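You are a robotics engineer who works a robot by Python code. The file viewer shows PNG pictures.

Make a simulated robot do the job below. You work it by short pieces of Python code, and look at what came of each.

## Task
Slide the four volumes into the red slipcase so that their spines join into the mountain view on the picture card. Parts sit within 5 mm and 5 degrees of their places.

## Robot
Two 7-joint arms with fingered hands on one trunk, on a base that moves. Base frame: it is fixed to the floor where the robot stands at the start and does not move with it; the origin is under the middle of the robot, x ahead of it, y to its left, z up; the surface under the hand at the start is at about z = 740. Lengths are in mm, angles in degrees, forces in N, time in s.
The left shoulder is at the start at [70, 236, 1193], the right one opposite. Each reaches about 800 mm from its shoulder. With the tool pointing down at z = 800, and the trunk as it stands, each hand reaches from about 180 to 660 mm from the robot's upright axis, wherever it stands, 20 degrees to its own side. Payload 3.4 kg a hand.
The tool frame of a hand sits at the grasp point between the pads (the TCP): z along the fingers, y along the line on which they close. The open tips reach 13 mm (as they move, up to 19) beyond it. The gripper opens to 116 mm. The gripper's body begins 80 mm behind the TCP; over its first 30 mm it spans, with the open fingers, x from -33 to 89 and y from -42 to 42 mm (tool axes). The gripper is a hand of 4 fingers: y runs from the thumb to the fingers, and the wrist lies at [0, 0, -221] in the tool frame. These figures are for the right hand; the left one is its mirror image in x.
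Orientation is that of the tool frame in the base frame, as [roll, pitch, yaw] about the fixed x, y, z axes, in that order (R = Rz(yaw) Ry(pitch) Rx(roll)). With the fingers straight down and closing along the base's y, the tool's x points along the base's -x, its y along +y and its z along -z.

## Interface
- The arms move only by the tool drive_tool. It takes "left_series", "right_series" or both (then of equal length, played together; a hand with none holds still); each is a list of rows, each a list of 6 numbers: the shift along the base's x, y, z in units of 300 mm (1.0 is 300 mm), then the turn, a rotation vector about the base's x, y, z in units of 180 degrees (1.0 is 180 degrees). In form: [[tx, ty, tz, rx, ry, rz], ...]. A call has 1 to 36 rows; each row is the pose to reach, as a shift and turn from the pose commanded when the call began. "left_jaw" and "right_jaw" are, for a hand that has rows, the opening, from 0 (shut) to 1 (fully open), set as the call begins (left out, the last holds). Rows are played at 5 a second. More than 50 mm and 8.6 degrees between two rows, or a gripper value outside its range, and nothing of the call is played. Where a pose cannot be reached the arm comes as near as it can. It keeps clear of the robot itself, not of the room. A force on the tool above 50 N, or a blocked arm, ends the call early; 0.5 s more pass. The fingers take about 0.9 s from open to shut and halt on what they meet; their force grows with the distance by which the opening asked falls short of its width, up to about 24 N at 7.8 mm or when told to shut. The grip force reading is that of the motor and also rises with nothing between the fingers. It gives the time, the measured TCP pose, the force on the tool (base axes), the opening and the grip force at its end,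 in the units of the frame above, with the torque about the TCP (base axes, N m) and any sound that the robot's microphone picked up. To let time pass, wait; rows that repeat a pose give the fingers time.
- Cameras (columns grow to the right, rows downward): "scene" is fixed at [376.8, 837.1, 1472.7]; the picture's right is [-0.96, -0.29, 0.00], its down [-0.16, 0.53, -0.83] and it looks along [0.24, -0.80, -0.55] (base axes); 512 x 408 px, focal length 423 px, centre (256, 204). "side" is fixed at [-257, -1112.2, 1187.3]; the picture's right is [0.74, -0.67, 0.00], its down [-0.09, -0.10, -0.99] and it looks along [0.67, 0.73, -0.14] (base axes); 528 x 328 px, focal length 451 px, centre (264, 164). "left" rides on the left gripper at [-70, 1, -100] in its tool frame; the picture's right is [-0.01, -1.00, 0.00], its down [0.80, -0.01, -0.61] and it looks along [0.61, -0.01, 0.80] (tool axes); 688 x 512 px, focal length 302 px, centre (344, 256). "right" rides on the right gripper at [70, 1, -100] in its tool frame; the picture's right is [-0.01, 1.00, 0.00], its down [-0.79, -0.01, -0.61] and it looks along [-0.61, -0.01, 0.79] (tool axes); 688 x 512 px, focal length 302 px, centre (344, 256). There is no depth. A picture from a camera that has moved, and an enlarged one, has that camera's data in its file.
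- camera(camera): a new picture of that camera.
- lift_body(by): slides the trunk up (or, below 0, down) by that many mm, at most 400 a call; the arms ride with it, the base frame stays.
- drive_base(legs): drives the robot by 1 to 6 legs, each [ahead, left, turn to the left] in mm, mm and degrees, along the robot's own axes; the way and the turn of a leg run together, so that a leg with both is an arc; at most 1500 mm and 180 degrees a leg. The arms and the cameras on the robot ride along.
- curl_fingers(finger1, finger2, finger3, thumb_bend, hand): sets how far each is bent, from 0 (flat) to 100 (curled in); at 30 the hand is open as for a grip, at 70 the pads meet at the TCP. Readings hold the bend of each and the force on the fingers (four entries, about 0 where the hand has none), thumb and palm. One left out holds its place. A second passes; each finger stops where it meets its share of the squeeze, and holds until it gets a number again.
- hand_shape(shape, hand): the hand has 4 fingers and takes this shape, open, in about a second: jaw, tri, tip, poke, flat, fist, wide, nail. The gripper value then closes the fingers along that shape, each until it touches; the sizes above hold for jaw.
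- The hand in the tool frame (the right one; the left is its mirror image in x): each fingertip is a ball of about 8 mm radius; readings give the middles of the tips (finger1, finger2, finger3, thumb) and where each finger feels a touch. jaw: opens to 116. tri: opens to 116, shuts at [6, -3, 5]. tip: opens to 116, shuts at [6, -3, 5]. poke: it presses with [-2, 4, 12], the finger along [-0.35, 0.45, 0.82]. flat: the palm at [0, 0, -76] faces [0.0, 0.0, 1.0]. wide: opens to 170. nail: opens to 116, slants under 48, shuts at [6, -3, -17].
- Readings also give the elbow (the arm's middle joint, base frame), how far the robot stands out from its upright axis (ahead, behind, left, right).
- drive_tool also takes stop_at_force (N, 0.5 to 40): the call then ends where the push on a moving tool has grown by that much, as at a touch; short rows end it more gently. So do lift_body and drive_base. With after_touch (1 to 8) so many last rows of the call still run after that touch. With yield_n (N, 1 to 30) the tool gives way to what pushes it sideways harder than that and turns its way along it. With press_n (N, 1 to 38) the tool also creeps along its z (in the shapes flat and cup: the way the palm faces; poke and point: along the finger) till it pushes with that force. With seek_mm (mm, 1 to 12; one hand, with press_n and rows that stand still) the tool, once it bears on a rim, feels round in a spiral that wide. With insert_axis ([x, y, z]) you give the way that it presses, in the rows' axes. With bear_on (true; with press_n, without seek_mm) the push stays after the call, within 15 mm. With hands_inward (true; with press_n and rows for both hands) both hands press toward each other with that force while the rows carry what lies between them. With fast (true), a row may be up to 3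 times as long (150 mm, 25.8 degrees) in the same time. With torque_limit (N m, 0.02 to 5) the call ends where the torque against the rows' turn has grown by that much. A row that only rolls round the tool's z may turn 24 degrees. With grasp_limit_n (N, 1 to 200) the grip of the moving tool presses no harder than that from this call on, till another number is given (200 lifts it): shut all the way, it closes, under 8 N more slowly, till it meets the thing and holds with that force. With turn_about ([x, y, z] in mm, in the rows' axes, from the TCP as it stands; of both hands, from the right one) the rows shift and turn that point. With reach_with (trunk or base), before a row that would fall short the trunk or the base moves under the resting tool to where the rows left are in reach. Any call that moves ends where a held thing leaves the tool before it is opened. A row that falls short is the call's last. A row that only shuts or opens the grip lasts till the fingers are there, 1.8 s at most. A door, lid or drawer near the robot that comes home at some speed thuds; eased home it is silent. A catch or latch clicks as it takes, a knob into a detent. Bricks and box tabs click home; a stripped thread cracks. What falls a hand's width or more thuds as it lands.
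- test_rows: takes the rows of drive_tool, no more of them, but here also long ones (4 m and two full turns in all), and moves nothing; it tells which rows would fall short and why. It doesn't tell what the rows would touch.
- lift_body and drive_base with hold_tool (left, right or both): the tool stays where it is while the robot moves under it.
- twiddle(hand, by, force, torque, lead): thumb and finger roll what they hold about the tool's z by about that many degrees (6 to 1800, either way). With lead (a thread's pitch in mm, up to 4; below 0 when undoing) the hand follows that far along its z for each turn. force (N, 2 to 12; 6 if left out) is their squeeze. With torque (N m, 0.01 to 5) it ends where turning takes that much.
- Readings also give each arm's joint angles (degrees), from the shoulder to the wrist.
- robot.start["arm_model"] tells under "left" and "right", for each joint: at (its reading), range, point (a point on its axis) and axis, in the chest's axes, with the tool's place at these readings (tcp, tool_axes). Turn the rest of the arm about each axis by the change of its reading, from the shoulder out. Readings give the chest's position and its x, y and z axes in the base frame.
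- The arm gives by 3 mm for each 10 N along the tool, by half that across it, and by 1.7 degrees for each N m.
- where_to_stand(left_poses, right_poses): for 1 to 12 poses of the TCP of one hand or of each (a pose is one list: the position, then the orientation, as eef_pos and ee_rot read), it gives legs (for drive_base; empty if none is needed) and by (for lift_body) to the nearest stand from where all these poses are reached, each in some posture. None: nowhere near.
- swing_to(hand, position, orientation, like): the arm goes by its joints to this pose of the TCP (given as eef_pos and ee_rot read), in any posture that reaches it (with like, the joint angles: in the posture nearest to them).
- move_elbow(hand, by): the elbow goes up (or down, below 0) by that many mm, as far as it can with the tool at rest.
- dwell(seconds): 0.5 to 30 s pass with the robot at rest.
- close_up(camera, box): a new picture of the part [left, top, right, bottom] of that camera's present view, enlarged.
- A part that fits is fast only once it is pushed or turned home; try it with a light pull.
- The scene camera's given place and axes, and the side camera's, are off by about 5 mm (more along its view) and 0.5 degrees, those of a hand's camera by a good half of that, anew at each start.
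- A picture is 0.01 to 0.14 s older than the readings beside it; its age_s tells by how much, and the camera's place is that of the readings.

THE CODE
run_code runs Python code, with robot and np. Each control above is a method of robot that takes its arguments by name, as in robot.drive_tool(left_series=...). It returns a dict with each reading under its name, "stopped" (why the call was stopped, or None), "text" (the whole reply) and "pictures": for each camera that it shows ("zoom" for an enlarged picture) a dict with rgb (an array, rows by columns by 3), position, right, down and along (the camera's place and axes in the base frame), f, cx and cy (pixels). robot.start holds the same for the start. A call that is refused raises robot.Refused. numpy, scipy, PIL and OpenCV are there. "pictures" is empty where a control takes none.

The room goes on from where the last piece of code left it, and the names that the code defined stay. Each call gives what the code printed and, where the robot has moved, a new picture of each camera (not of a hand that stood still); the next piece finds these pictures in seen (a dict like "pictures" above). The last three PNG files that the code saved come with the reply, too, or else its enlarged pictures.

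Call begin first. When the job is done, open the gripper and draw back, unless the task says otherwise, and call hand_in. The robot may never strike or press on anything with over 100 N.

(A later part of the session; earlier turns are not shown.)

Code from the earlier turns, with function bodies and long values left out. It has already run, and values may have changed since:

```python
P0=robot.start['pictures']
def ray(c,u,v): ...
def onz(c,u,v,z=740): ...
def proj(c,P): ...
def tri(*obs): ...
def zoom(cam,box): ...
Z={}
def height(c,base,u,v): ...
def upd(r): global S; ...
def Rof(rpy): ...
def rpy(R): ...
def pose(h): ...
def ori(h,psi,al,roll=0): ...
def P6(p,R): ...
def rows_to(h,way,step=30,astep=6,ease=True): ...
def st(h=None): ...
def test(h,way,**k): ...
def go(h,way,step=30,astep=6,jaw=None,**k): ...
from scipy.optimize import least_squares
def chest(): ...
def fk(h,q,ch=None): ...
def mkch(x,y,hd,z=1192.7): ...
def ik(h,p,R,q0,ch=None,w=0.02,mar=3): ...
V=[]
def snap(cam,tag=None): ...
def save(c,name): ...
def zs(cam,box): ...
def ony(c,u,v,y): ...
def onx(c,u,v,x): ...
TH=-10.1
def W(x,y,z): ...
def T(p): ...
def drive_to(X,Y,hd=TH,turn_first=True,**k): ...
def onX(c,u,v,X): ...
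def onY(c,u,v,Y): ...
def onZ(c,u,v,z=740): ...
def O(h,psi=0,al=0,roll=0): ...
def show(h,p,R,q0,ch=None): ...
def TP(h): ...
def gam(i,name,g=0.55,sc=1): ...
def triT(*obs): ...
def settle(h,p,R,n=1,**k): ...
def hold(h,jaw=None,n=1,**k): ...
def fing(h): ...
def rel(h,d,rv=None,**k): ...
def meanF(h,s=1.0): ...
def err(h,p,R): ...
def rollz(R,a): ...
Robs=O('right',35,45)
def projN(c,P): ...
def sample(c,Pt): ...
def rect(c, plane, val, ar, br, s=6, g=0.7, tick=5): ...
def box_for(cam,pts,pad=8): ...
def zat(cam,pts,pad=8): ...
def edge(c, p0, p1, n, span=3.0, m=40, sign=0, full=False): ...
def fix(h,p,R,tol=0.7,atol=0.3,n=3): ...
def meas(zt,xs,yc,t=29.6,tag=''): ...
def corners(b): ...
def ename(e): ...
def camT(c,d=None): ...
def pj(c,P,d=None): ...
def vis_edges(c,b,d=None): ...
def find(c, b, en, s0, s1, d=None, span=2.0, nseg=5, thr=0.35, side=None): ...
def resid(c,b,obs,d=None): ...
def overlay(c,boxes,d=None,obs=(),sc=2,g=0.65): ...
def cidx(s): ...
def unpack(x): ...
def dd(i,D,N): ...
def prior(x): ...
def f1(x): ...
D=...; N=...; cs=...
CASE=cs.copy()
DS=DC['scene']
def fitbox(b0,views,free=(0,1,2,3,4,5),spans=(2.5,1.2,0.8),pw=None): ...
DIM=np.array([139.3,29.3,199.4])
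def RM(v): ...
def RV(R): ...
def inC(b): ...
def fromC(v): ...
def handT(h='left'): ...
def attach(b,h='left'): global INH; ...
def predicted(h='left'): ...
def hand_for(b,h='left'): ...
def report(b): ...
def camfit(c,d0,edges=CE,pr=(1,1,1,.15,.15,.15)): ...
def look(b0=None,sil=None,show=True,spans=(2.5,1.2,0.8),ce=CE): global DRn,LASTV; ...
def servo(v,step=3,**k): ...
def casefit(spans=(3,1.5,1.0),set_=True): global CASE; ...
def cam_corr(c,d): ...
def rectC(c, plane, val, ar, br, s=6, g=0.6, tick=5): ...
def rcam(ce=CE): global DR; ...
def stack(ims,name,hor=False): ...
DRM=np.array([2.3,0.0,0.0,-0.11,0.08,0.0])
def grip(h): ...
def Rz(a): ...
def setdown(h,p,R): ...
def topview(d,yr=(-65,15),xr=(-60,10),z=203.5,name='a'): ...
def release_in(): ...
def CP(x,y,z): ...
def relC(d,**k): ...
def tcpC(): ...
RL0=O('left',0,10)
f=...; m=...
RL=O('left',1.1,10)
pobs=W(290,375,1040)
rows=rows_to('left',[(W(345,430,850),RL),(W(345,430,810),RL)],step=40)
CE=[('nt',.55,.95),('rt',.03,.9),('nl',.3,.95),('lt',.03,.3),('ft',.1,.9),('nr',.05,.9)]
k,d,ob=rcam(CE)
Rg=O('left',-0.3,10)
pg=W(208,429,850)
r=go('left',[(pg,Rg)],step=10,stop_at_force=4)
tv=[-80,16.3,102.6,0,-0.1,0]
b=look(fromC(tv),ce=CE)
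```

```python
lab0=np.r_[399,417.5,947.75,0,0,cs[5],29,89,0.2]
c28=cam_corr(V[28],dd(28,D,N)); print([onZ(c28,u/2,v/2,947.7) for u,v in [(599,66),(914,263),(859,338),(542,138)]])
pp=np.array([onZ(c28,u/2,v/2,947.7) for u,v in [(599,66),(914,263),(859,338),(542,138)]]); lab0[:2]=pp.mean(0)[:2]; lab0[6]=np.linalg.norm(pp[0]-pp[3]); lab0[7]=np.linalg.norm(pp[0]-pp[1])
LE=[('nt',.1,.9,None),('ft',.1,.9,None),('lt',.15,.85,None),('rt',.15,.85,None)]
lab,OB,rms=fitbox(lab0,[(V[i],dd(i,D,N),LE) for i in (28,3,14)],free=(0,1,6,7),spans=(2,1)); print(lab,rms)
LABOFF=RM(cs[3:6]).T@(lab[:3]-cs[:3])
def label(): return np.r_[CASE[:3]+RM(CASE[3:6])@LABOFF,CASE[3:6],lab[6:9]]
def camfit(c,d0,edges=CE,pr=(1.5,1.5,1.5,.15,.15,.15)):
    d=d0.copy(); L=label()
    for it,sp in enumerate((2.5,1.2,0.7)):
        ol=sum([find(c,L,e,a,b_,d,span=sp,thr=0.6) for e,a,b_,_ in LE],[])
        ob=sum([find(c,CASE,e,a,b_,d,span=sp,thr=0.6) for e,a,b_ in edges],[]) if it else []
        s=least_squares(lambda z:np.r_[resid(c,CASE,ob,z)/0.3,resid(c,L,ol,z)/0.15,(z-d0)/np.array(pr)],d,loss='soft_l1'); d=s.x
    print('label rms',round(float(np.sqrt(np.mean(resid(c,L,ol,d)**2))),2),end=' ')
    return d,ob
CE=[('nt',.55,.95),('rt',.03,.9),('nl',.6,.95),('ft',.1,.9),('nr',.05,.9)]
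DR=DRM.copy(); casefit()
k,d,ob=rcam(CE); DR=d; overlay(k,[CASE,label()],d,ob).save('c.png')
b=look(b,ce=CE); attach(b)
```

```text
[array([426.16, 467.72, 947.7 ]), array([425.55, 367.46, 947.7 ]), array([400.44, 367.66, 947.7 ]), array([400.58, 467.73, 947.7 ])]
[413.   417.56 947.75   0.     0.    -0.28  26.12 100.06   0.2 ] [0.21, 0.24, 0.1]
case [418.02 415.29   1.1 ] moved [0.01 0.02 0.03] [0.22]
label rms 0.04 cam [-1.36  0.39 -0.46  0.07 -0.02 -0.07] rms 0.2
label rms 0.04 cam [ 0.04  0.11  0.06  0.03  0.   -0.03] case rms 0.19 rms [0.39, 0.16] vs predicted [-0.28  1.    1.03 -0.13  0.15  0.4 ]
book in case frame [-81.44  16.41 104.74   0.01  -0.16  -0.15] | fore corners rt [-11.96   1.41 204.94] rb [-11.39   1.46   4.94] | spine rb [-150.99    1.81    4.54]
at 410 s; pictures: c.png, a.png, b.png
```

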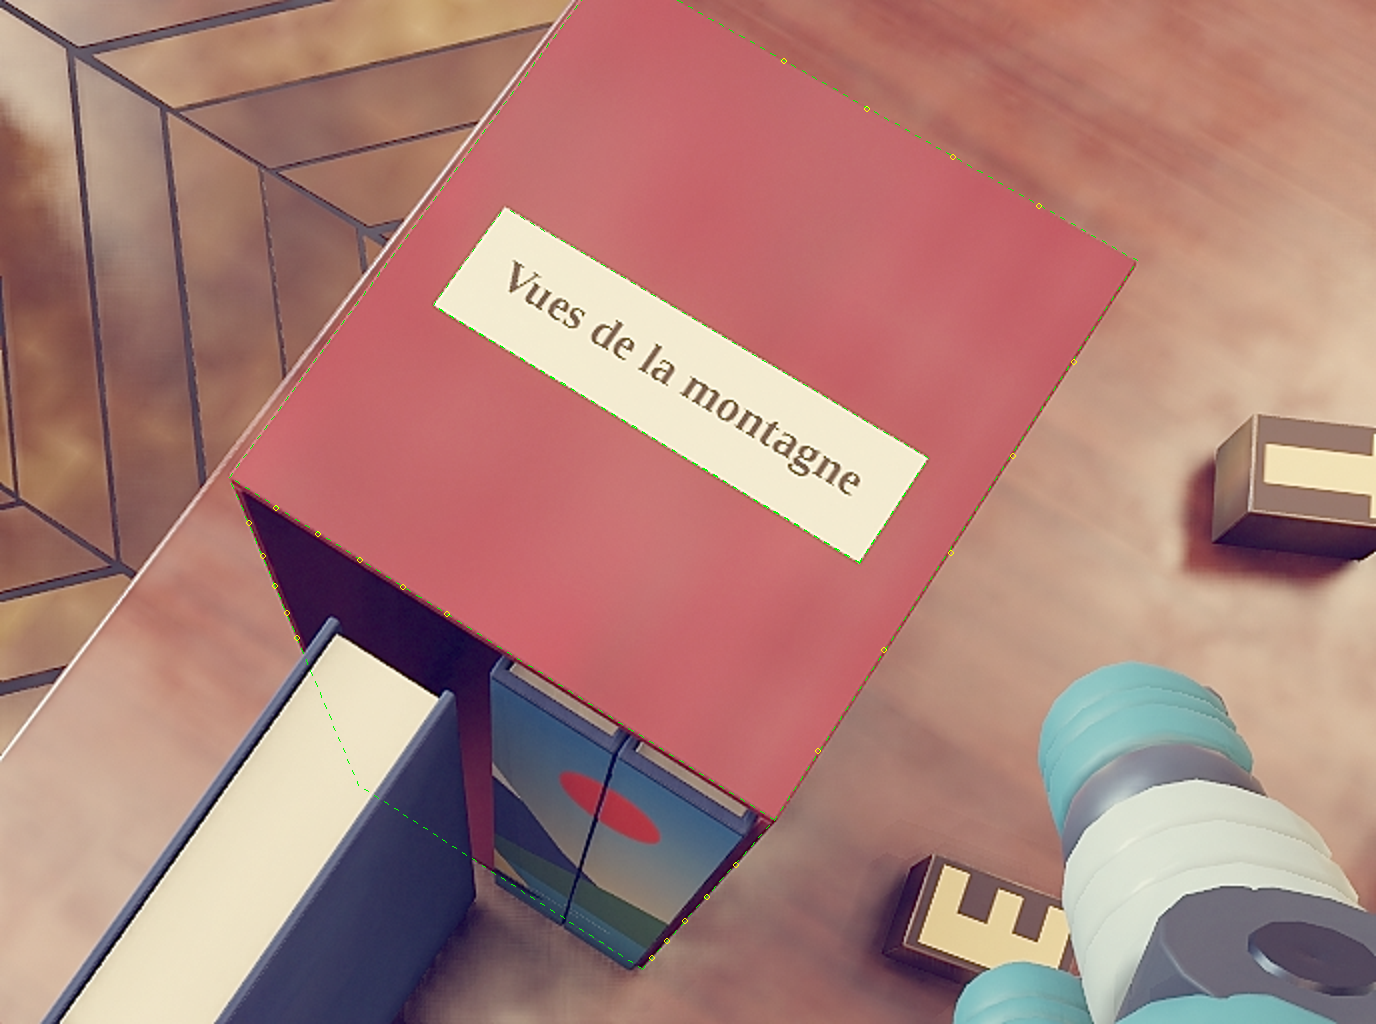

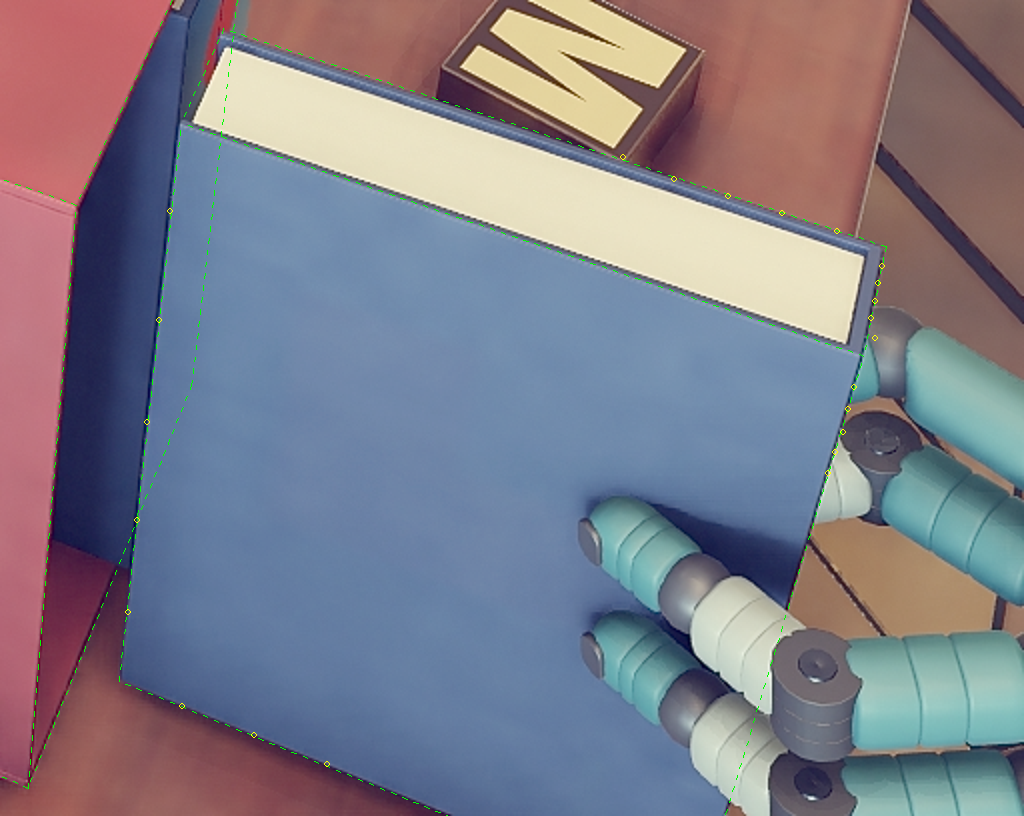

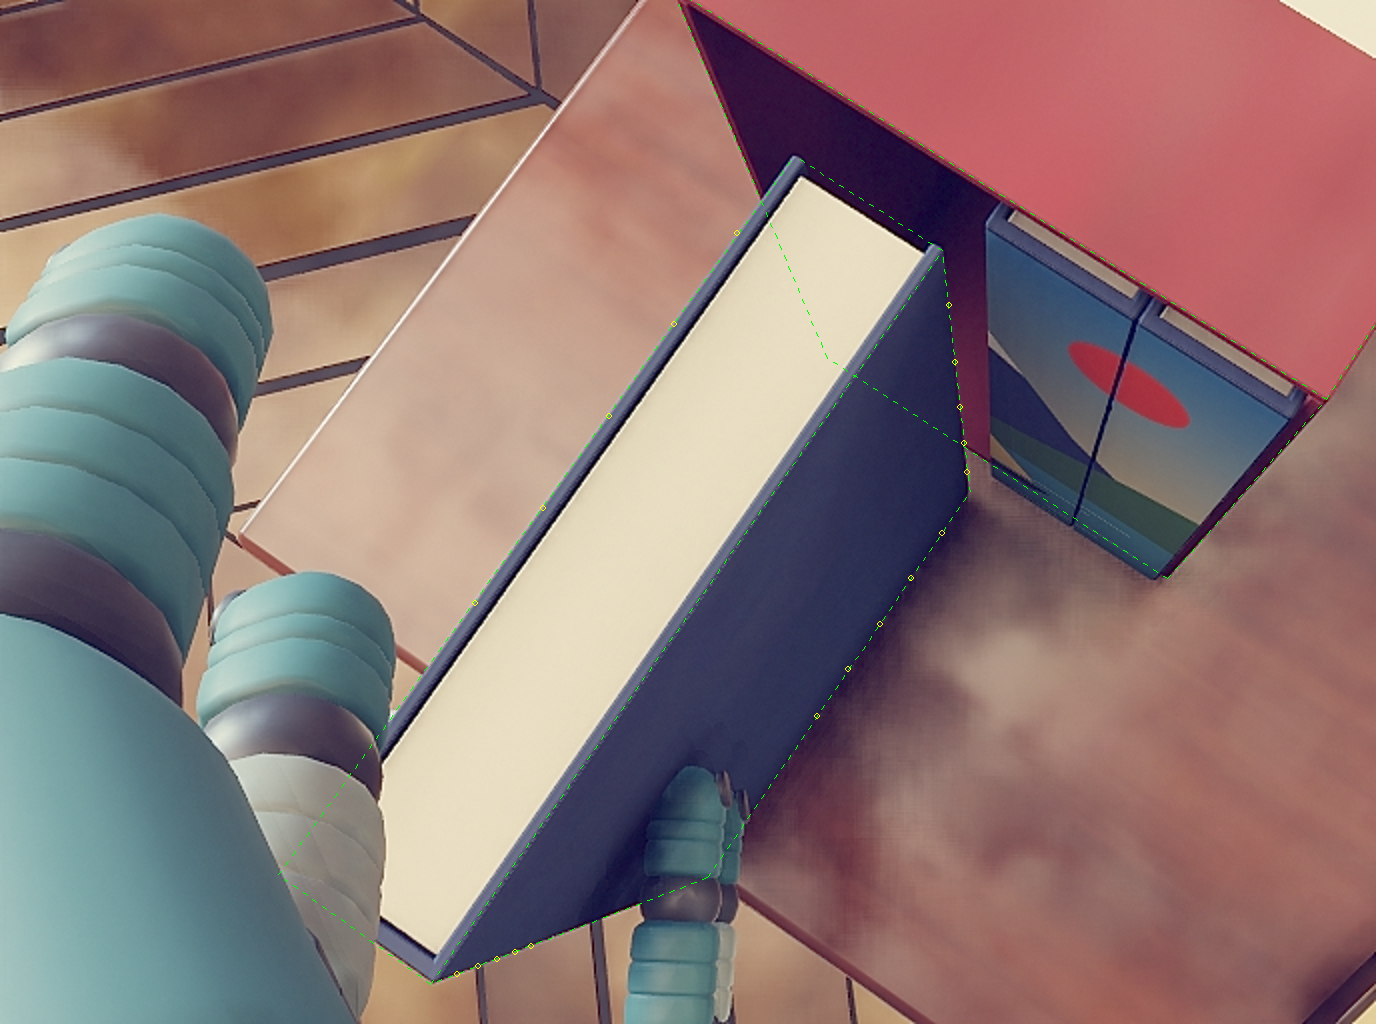

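```python
print(TP('left'))
tv=[-78,16.3,103.1,0,-0.1,0]; servo(tv)
b=look(fromC(tv),show=False,ce=CE); attach(b); print(TP('left'))
tv=[-53,16.0,103.1,0,-0.1,0]; r=servo(tv,step=2,stop_at_force=2.5); print(meanF('left')); assert not r['stopped']
r=relC([68,-0.3,0],step=4,stop_at_force=2.5); print(meanF('left'))
casefit()
k,d,ob=rcam(CE); c=topview(d,yr=(-20,65),xr=(-62,10),z=203)
```

```text
[223.6  428.05 857.1 ]
label rms 0.04 cam [ 0.04  0.09  0.06  0.02  0.01 -0.03] case rms 0.19 rms [0.3, 0.24] vs predicted [-0.17  0.93  0.53  0.13 -0.01 -0.48]
book in case frame [-78.15  17.23 103.63   0.13  -0.11  -0.48] | fore corners rt [ -8.67   1.63 203.73] rb [-8.28  2.08  3.73] | spine rb [-147.88    3.24    3.46]
[228.81 429.58 855.8 ]
([0.08, -0.15, -5.94], [-0.02, 0.23, 0.01])
([0.14, -0.3, -5.67], [0.02, 0.22, -0.03])
case [418.19 415.25   1.11] moved [ 0.17 -0.05  0.01] [0.22]
label rms 0.05 cam [ 0.57  0.63  0.72 -0.01  0.05 -0.06] rms 0.19
at 420 s; pictures: scene, left, side, a.png
```

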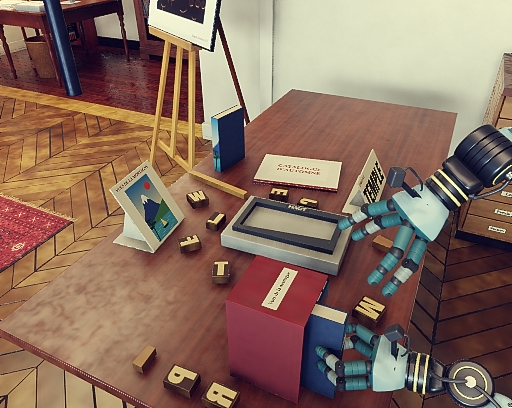

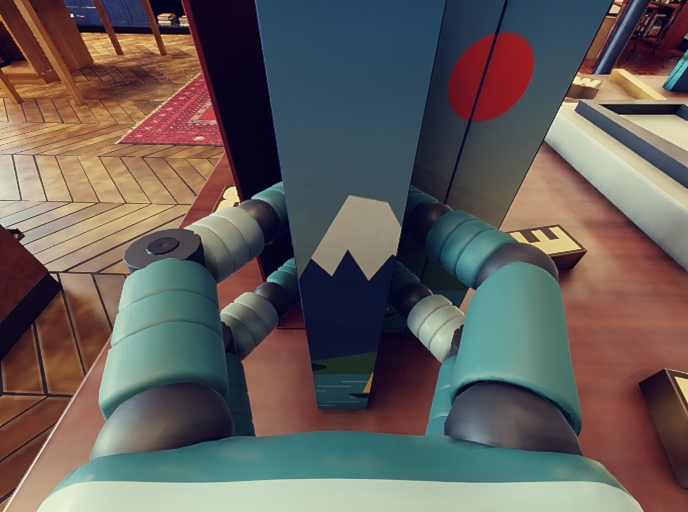

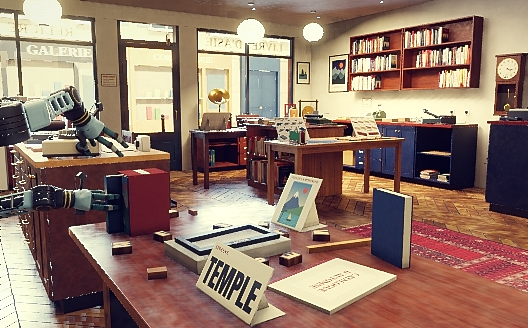

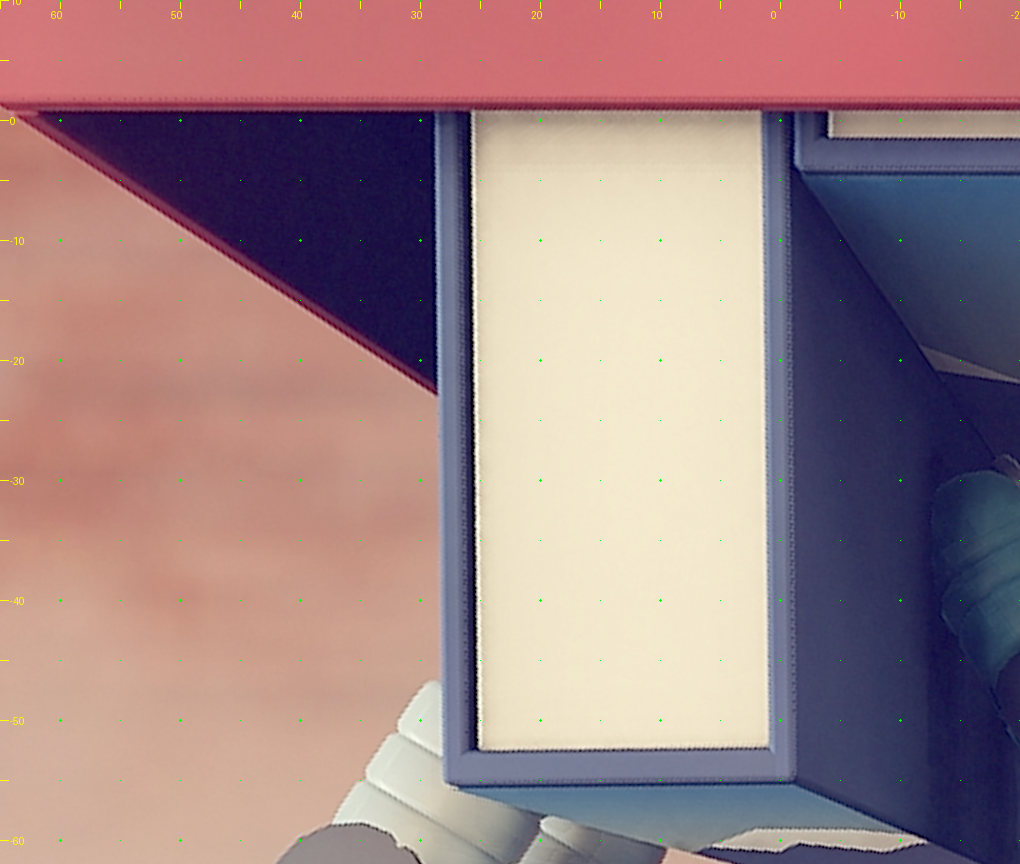

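```python
rel('left',[0,0.1,0],rv=[0,0,-0.65]); print(meanF('left'))
for k in range(3):
    rel('left',[0,-0.4,0]); f,m=meanF('left'); print(f,m)
    if f[1]>0.9: break
casefit()
k,d,ob=rcam(CE); c=topview(d,yr=(-20,65),xr=(-62,10),z=203)
c2=topview(d,yr=(-20,65),xr=(-62,10),z=3.5,name='b')
```

```text
([0.29, 0.16, -5.82], [0.0, 0.21, 0.01])
[0.06, 0.21, -5.71] [-0.01, 0.26, -0.01]
[-0.13, 0.26, -5.32] [-0.04, 0.21, 0.0]
[0.15, 0.4, -5.06] [-0.04, 0.21, 0.02]
case [418.14 414.94   1.3 ] moved [-0.05 -0.31  0.18] [0.21]
label rms 0.05 cam [ 0.51  0.59  0.71 -0.02  0.06 -0.08] rms 0.25
at 426 s; pictures: scene, side, a.png, b.png
```

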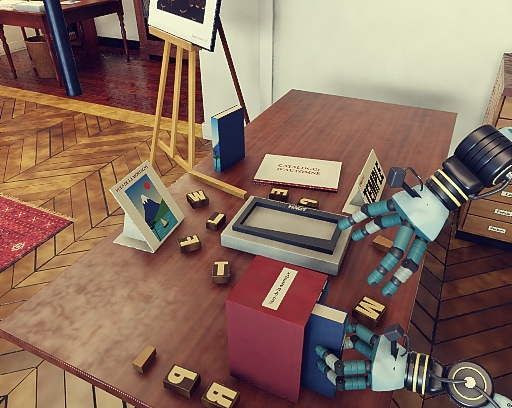

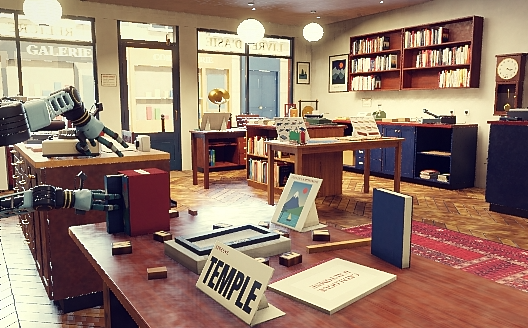

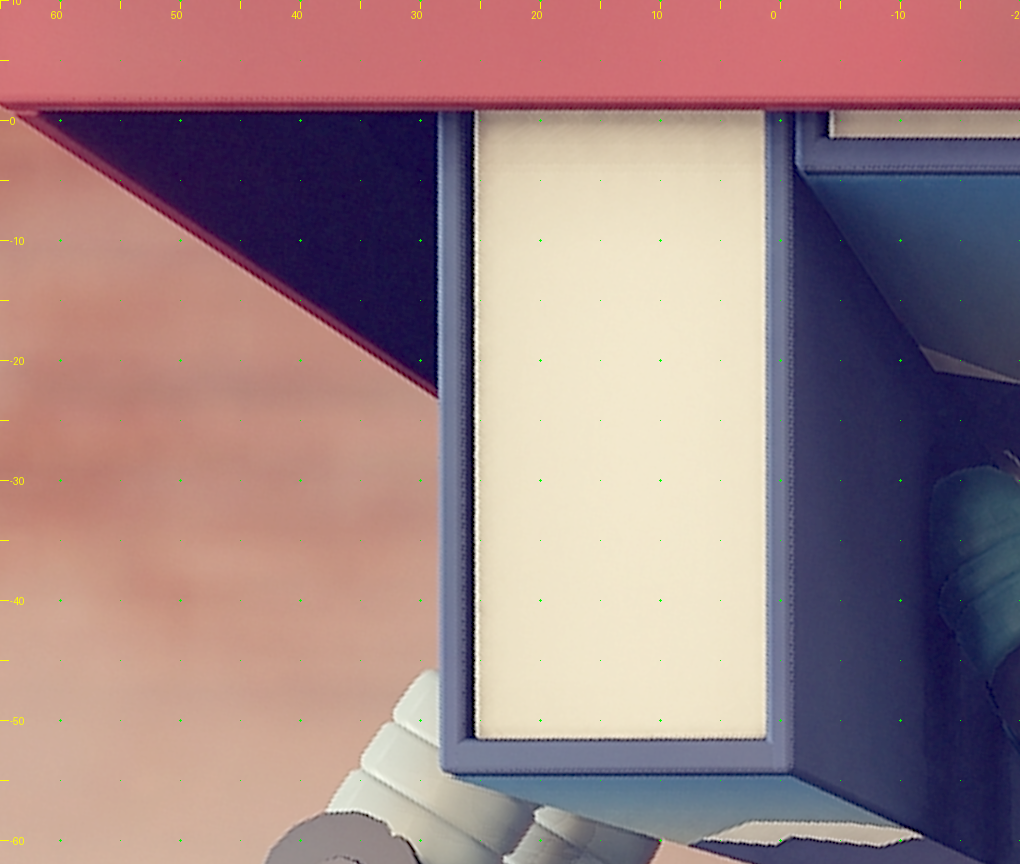

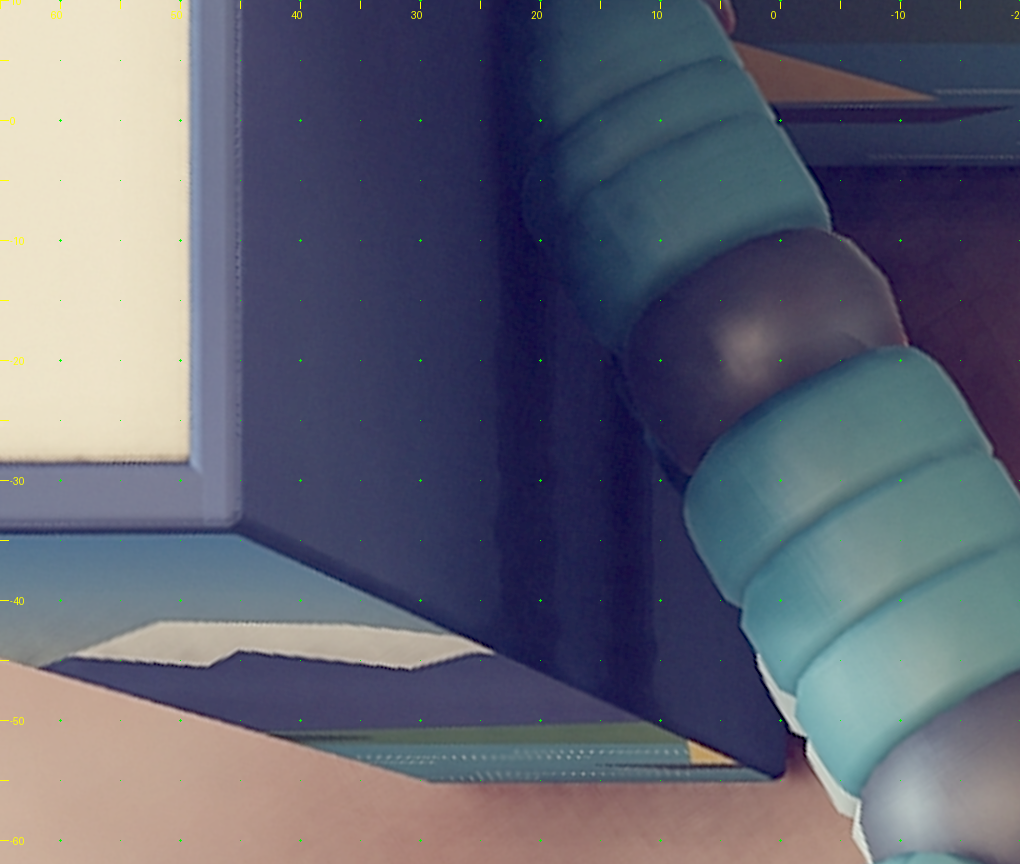

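```python
release_in(); casefit()
k,d,ob=rcam(CE); c=topview(d,yr=(-20,65),xr=(-62,10),z=202.3,name='b')
hold('left',jaw=0.0,n=2,grasp_limit_n=8)
RL=O('left',CASE[5],10)
go('left',[(CP(-82,13.3,70),RL)],step=10); print(tcpC())
r=relC([30,-0.2,0],step=2,stop_at_force=7); print(tcpC(),meanF('left')); casefit()
r=relC([-24-tcpC()[0],-0.3,0],step=2,stop_at_force=6); print(tcpC(),meanF('left')); casefit()
for k in range(7):
    x0=CASE[0]; relC([1.2,0,0]); f,m=meanF('left',0.6); print(tcpC(),f); casefit()
    if CASE[0]-x0>0.5 or f[0]<-5.5: break
relC([-60,0,10],step=10)
k,d,ob=rcam(CE); c=topview(d,yr=(-35,66),xr=(-45,10),z=202.3)
```

```text
[0.19, 0.41, -5.18] [-0.05, 0.28, 0.0]
[0.06, 0.79, -2.27] [-0.05, 0.16, 0.01]
left w 32.4 g 0.1 ff [0.1, 0.0, 0.0, 0.0, 0.1, 0.0] tips [[-19.2, 21.7, 3.8], [18.9, 22.0, 4.0], [19.0, -24.8, 4.5], [-18.3, -24.2, 3.9]] F [ 0.71  0.02 -0.4 ] M [0.01, 0.0, -0.01]
[250.99 424.8  853.9 ]
case [418.15 414.96   1.31] moved [0.01 0.02 0.02] [0.22]
label rms 0.04 cam [ 0.87  0.78 -0.07 -0.05  0.08 -0.09] rms 0.25
[-83.39  14.64  68.4 ]
[-53.45  14.72  69.5 ] ([-1.79, -0.1, -0.51], [-0.01, -0.04, 0.01])
case [418.29 414.96   1.28] moved [ 0.14  0.01 -0.04] [0.22]
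[-22.93  13.93  71.1 ] ([-2.7, 0.12, 0.96], [-0.04, -0.03, 0.01])
case [418.45 414.93   1.25] moved [ 0.16 -0.03 -0.03] [0.21]
[-22.69  13.88  70.7 ] [-2.51, 0.27, 0.69]
case [418.45 414.93   1.23] moved [ 0.   -0.   -0.02] [0.22]
[-21.64  15.54  69.7 ] [-2.26, -0.14, 0.34]
case [418.49 414.96   1.25] moved [0.04 0.03 0.02] [0.21]
[-21.71  15.13  68.7 ] [-4.28, 0.41, 1.0]
case [418.54 414.95   1.25] moved [ 0.05 -0.    0.  ] [0.21]
[-21.56  15.17  68.8 ] [-6.36, 0.35, -0.07]
case [418.62 414.94   1.23] moved [ 0.08 -0.02 -0.03] [0.21]
label rms 0.04 cam [ 0.86  0.72 -0.13 -0.04  0.09 -0.04] rms 0.26
at 453 s; pictures: scene, left, side, b.png, a.png
```

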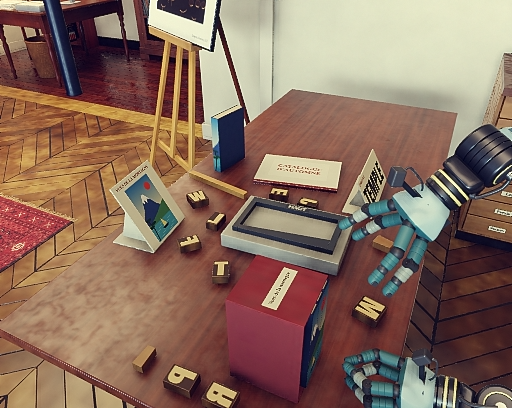

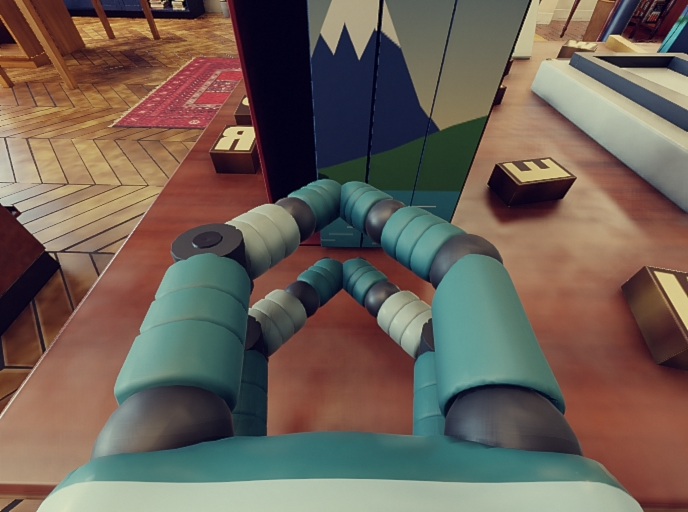

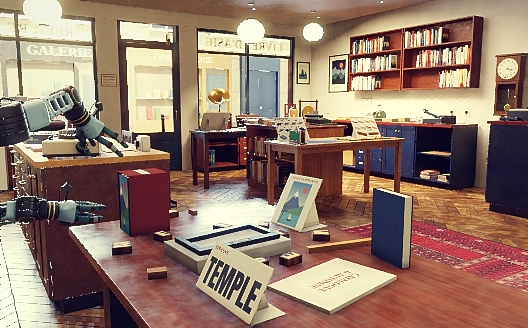

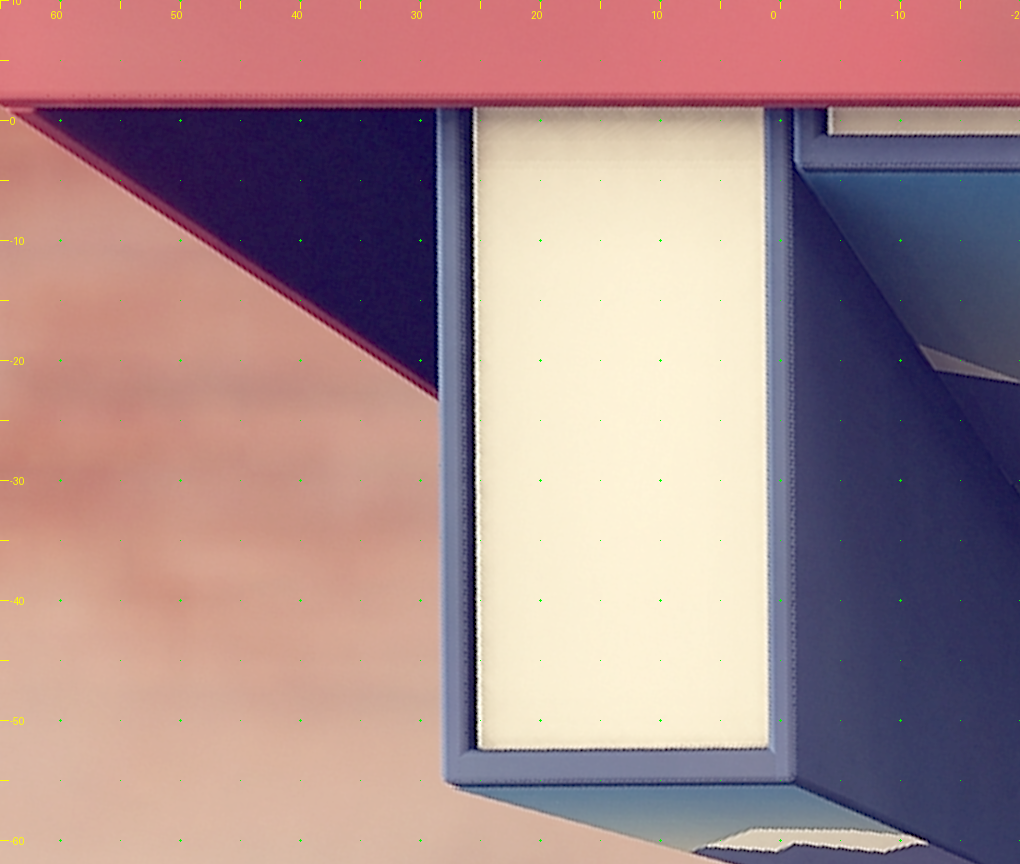

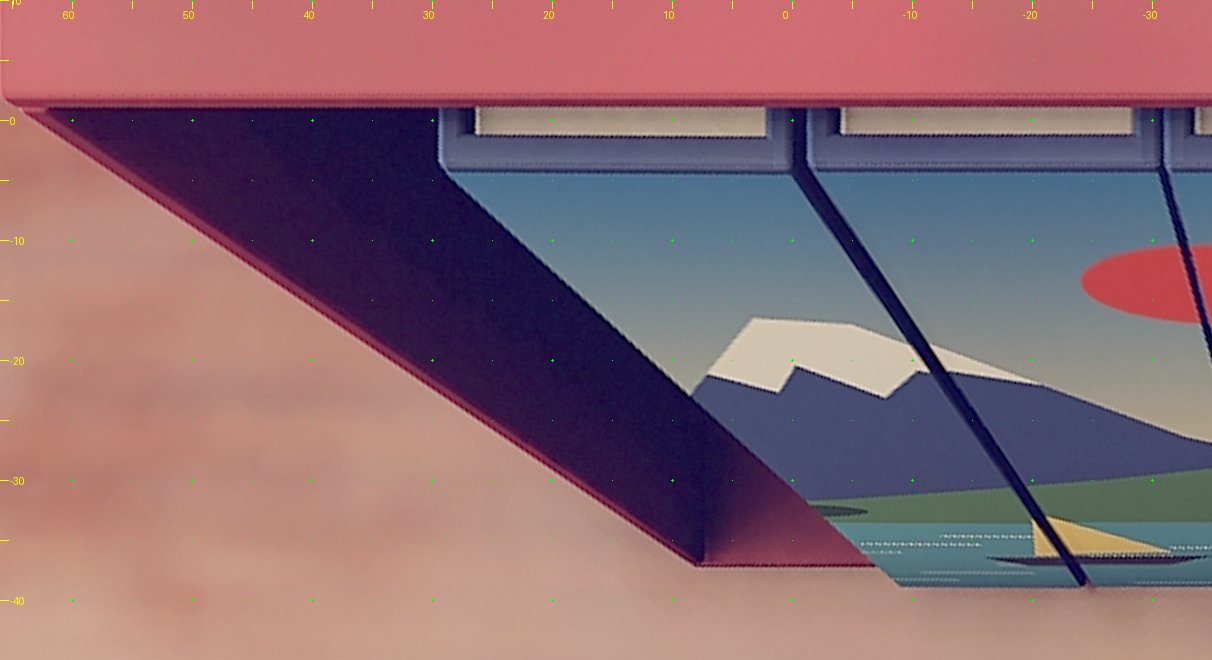

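```python
go('left',[(CP(-27,15,70),RL)],step=10); print(tcpC())
for k in range(10):
    relC([1.0,0,0]); f,m=meanF('left',0.6); print(tcpC(),f)
    if f[0]<-3.0: break
for k in range(4):
    relC([0,-0.7,0]); f,m=meanF('left',0.6); print(tcpC(),f)
    if f[1]>2.5: break
casefit()
kk,d,ob=rcam(CE); c=topview(d,yr=(-35,66),xr=(-20,10),z=202.3,name='b')
relC([-60,0,10],step=10)
kk,d,ob=rcam(CE); c=topview(d,yr=(-35,66),xr=(-45,10),z=202.3)
```

```text
[-27.89  13.66  70.9 ]
[-28.56  14.07  70.7 ] [0.03, -0.15, 0.13]
[-25.51  15.25  69.4 ] [0.22, -0.45, -0.14]
[-24.5  14.6  69.9] [-0.19, -0.22, -0.3]
[-23.88  15.2   70.8 ] [0.35, -0.13, -0.08]
[-22.39  13.41  69.8 ] [-0.66, -0.29, 0.05]
[-22.66  14.48  68.6 ] [-1.18, 0.54, 0.03]
[-22.39  14.73  68.6 ] [-2.2, -0.51, -0.45]
[-22.26  14.54  68.7 ] [-3.61, -0.28, -1.05]
[-21.52  14.36  69.4 ] [-5.14, 1.29, -0.29]
[-21.51  14.26  69.4 ] [-4.95, 1.0, 0.26]
[-21.58  13.44  69.8 ] [-6.26, 1.55, -1.1]
[-21.57  13.34  69.8 ] [-6.54, 2.14, -1.02]
case [418.74 414.86   1.23] moved [ 0.12 -0.07  0.  ] [0.22]
label rms 0.04 cam [ 0.8   0.76 -0.17 -0.05  0.08 -0.06] rms 0.3
label rms 0.04 cam [ 0.99  0.66 -0.17 -0.05  0.07 -0.05] rms 0.29
at 470 s; pictures: scene, left, side, b.png, a.png
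```

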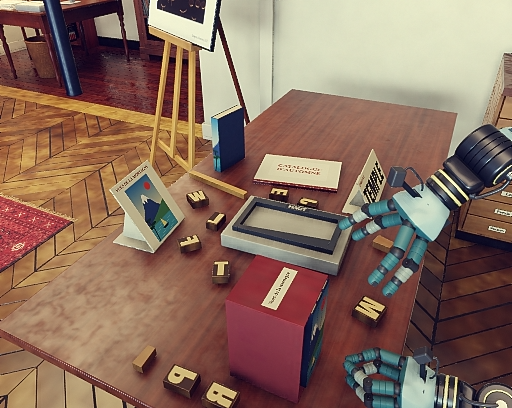

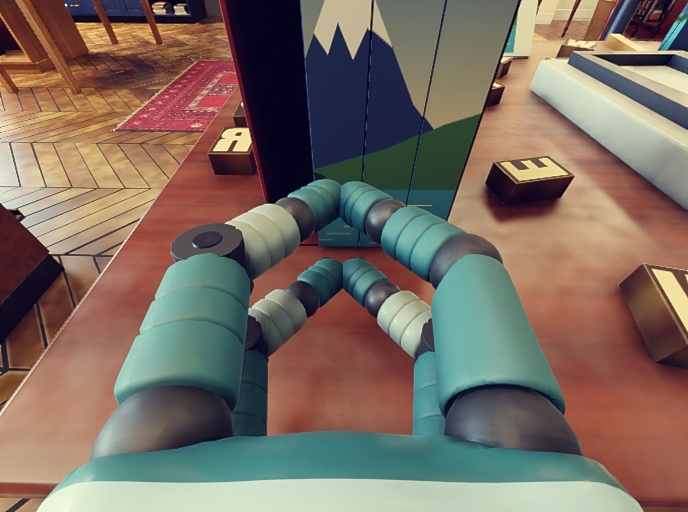

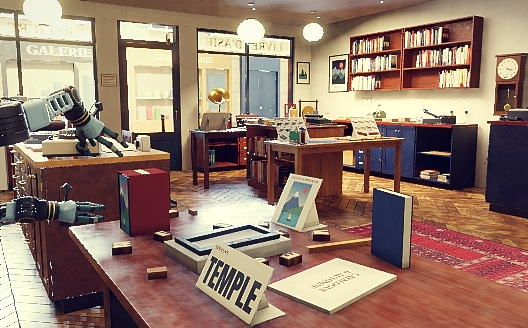

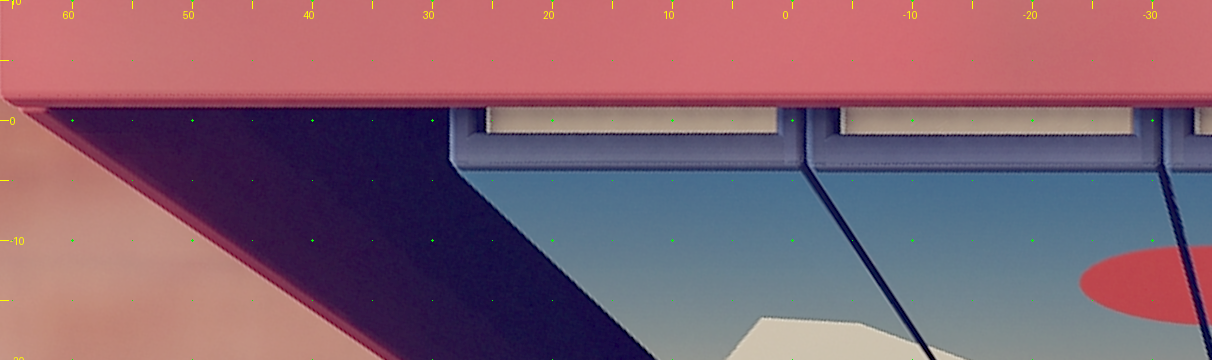

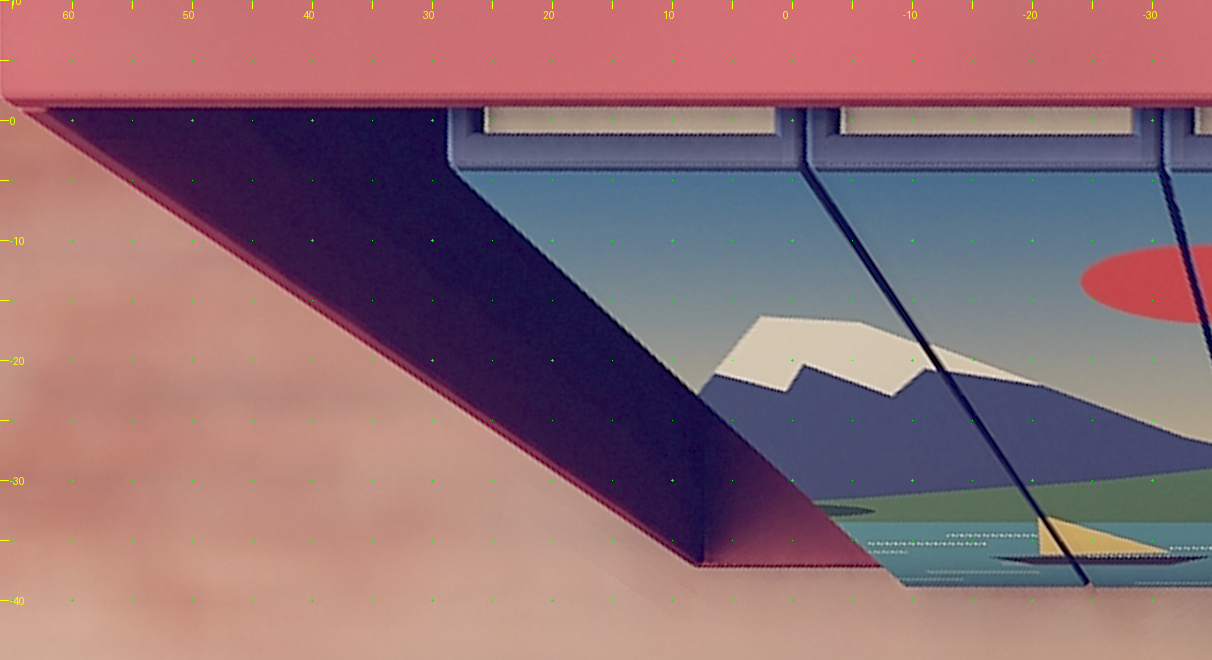

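```python
cD=cam_corr(Z['D'],DS)
print([onZ(cD,*p,939.5) for p in [(160,88),(193,97),(326,35),(293,26)]],[onZ(cD,*p,740) for p in [(177,357),(209,369),(332,293)]])
cS=cam_corr(P0['scene'],DS); print('easel',[onZ(cS,*p,0) for p in [(152,165),(192,170),(172,150)]])
for X,hd in [(150,30),(166,30),(160,35)]:
    for zt in (1150,1193):
        p=W(X,-120,0); ch=mkch(p[0],p[1],TH+hd,zt); ch=(ch[0]+np.array([0,0,0]),ch[1])
        for z in (905,990):
            q,e=ik('right',W(905,-275,z),O('right',-100,90),[100,20,-90,50,-90,80,100],ch); print(X,hd,zt,z,q.round(0),round(e,1))
```

```text
[array([ 933.98, -211.81,  939.5 ]), array([ 906.97, -207.78,  939.5 ]), array([ 881.05, -341.55,  939.5 ]), array([ 909.59, -347.19,  939.5 ])] [array([ 937.17, -214.64,  740.  ]), array([ 908.37, -209.39,  740.  ]), array([ 884.32, -347.27,  740.  ])]
easel [array([ 2125.51, -1221.09,     0.  ]), array([ 1817.36, -1283.67,     0.  ]), array([ 2139.03, -1488.97,     0.  ])]
150 30 1150 905 [ 88.  42. -92.  26. -88.  87.  24.] 0.1
150 30 1150 990 [ 97.  40. -93.  21. -90.  96.  22.] 0.1
150 30 1193 905 [ 83.  39. -91.  20. -87.  83.  21.] 0.1
150 30 1193 990 [ 93.  43. -93.  27. -88.  92.  24.] 0.0
166 30 1150 905 [ 89.  51. -94.  42. -87.  86.  31.] 0.0
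166 30 1150 990 [ 98.  49. -94.  40. -89.  96.  31.] 0.0
166 30 1193 905 [ 84.  49. -94.  40. -86.  82.  30.] 0.0
166 30 1193 990 [ 94.  51. -94.  42. -88.  91.  32.] 0.0
160 35 1150 905 [ 89.  60. -95.  48. -87.  86.  32.] 0.0
160 35 1150 990 [100.  59. -94.  46. -89.  97.  32.] 0.0
160 35 1193 905 [ 84.  59. -95.  46. -85.  81.  31.] 0.0
160 35 1193 990 [ 95.  60. -95.  48. -88.  91.  33.] 0.0
at 470 s; pictures: none, as the robot has not moved
```

```python
go('left',[(W(130,450,860),RL0),(W(110,600,900),RL0),(W(130,620,1060),RL0)],step=25); st('left')
go('right',[(W(150,-20,1030),O('right',0,85))],jaw=0.7); st('right')
r=upd(robot.lift_body(by=85))
r=drive_to(-330,-120); r=drive_to(-330,-120,TH+30); print(TP('left'),TP('right'))
r=drive_to(40,-125,TH+30); print(TP('left'),TP('right')); st()
```

```text
left pos [224.2, 576.9, 956.1] rot [-179.0, 80.0, 171.2] F [-0.7, -0.6, -0.7] M [0.01, -0.03, 0.04] w 0.1 g 7.9 q [-47.0, 48.5, 33.9, 144.2, 7.4, -31.1, 140.3] elb [-256.6, 758.3, 956.7]
t 473.5 base [-298.9, 307.5, -10.0] chest [-298.7, 309.1, 1089.7] stopped None
right pos [142.9, -45.4, 1028.8] rot [179.9, -4.9, -10.1] F [1.1, 0.3, 0.9] M [0.0, 0.0, 0.02] w 81.0 g 0.0 q [106.6, 53.7, -83.5, 92.9, -82.2, 105.3, -49.5] elb [-137.0, -167.5, 1144.2]
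t 477.6 base [-298.9, 307.5, -10.0] chest [-298.1, 309.2, 1089.5] stopped None
legs [[17.546915222637338, -370.3488026154566, 0.0]] dt 2.8 now [-331.01 -115.84    0.  ] -10.6 None
legs [[0, 0, 30.5], [-1.1993788659269016, -4.106313625307137, 0.0]] dt 2.5 now [-338.87 -119.07    0.  ] 19.8 None
[-106.29  426.77 1040.5 ] [ 234.22 -100.89 1115.  ]
legs [[325.4861868726461, -194.00128748850517, 0.0]] dt 2.8 now [  46.65 -122.21    0.  ] 19.5 None
[ 281.34  418.12 1040.1 ] [ 616.9  -112.56 1112.9 ]
left pos [350.3, 362.3, 1040.1] rot [-179.0, 79.8, -159.8] F [0.8, 0.2, 0.3] M [0.04, 0.0, 0.0] w 0.1 g 7.4 q [-47.0, 48.3, 34.3, 143.9, 9.2, -30.4, 138.8] elb [-159.0, 286.6, 1041.1]
right pos [587.6, -219.0, 1112.9] rot [179.9, -4.9, 19.6] F [-0.9, 0.9, -0.4] M [0.01, -0.02, -0.02] w 81.0 g 0.0 q [107.7, 53.6, -85.0, 92.8, -81.6, 104.7, -49.6] elb [402.0, -462.3, 1234.5]
t 487.2 base [24.5, -128.5, 19.5] chest [27.5, -128.7, 1174.8] stopped None
at 487 s; pictures: scene, right, left, side
```

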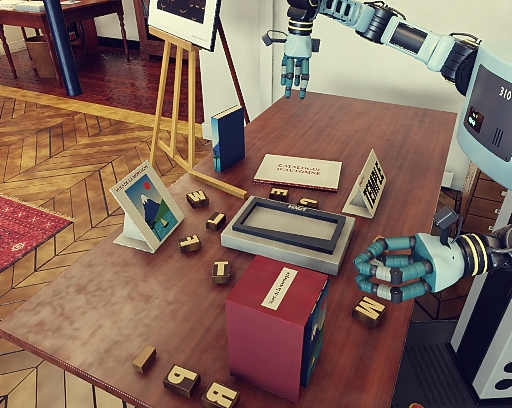

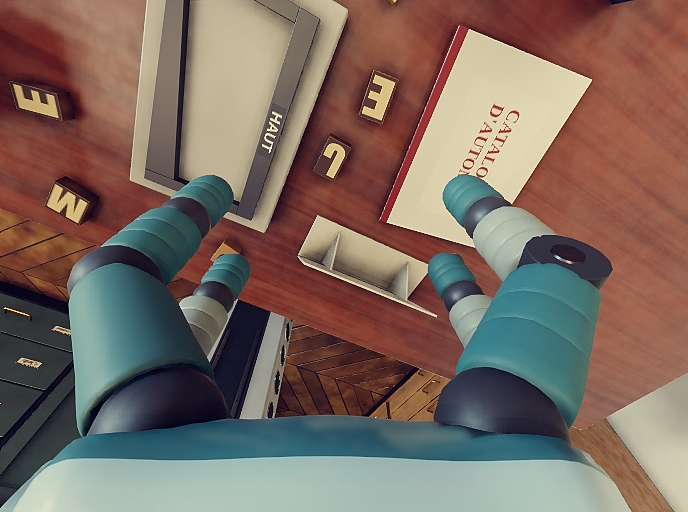

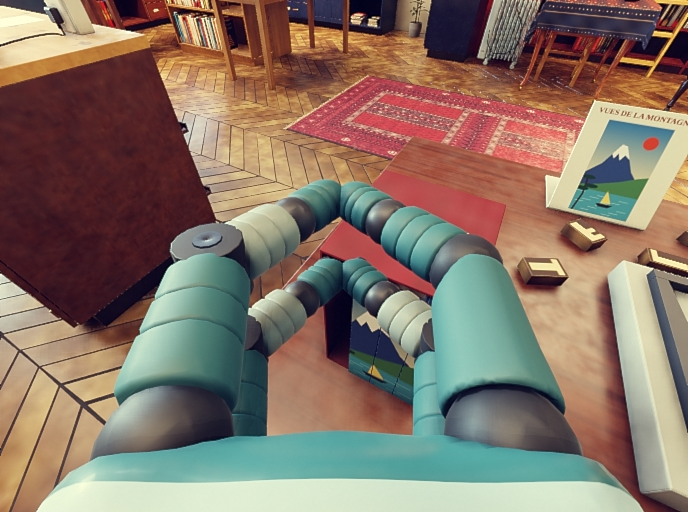

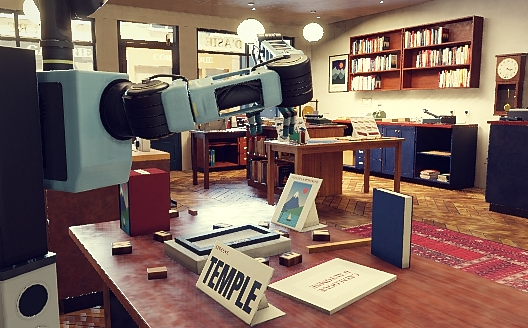

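```python
def bearing(c,u,v):
    p,d=ray(c,u,v); return T(p)[:2],T(d)[:2]
def cross2(a,b):
    t=np.linalg.solve(np.column_stack([a[1],-b[1]]),b[0]-a[0]); return a[0]+a[1]*t[0]
print('column corner',cross2(bearing(seen['side'],57,290),bearing(seen['right'],283,350)),cross2(bearing(seen['side'],57,290),bearing(seen['right'],286,320)))
print('left front corner',bearing(cam_corr(seen['scene'],DS),456,350))
print(TP('left'),robot.test_rows(left_series=[[0,0,0,0,0,0]])['text'])
p,R=pose('left'); way=[(p+W(45,26,70),R)]
print(robot.test_rows(left_series=rows_to('left',way))['text'])
go('left',way,step=20); st('left'); print(TP('left'))
```

```text
column corner [  41.93 -250.13] [  43.06 -240.03]
left front corner (array([216.98, 902.74]), array([-0.12, -0.68]))
[ 281.34  418.12 1040.1 ] every row is in reach
left fingertips at the last pose, as now bent (base frame): [[355.0, 371.0, 1059.0], [348.0, 368.0, 1022.0], [351.0, 357.0, 1022.0], [358.0, 361.0, 1058.0]]
every row is in reach
left fingertips at the last pose, as now bent (base frame): [[404.0, 389.0, 1129.0], [397.0, 385.0, 1092.0], [400.0, 375.0, 1092.0], [407.0, 379.0, 1128.0]]
left pos [398.4, 379.9, 1109.6] rot [-178.6, 79.8, -159.4] F [-0.9, 0.9, -0.1] M [0.01, -0.03, 0.02] w 0.1 g 8.3 q [-33.8, 66.0, 35.4, 138.1, 21.0, -40.3, 144.0] elb [-104.7, 348.3, 1081.5]
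t 488.8 base [24.6, -128.5, 19.5] chest [27.5, -128.3, 1176.4] stopped None
[ 325.6   443.88 1109.6 ]
at 489 s; pictures: scene, left, side
```

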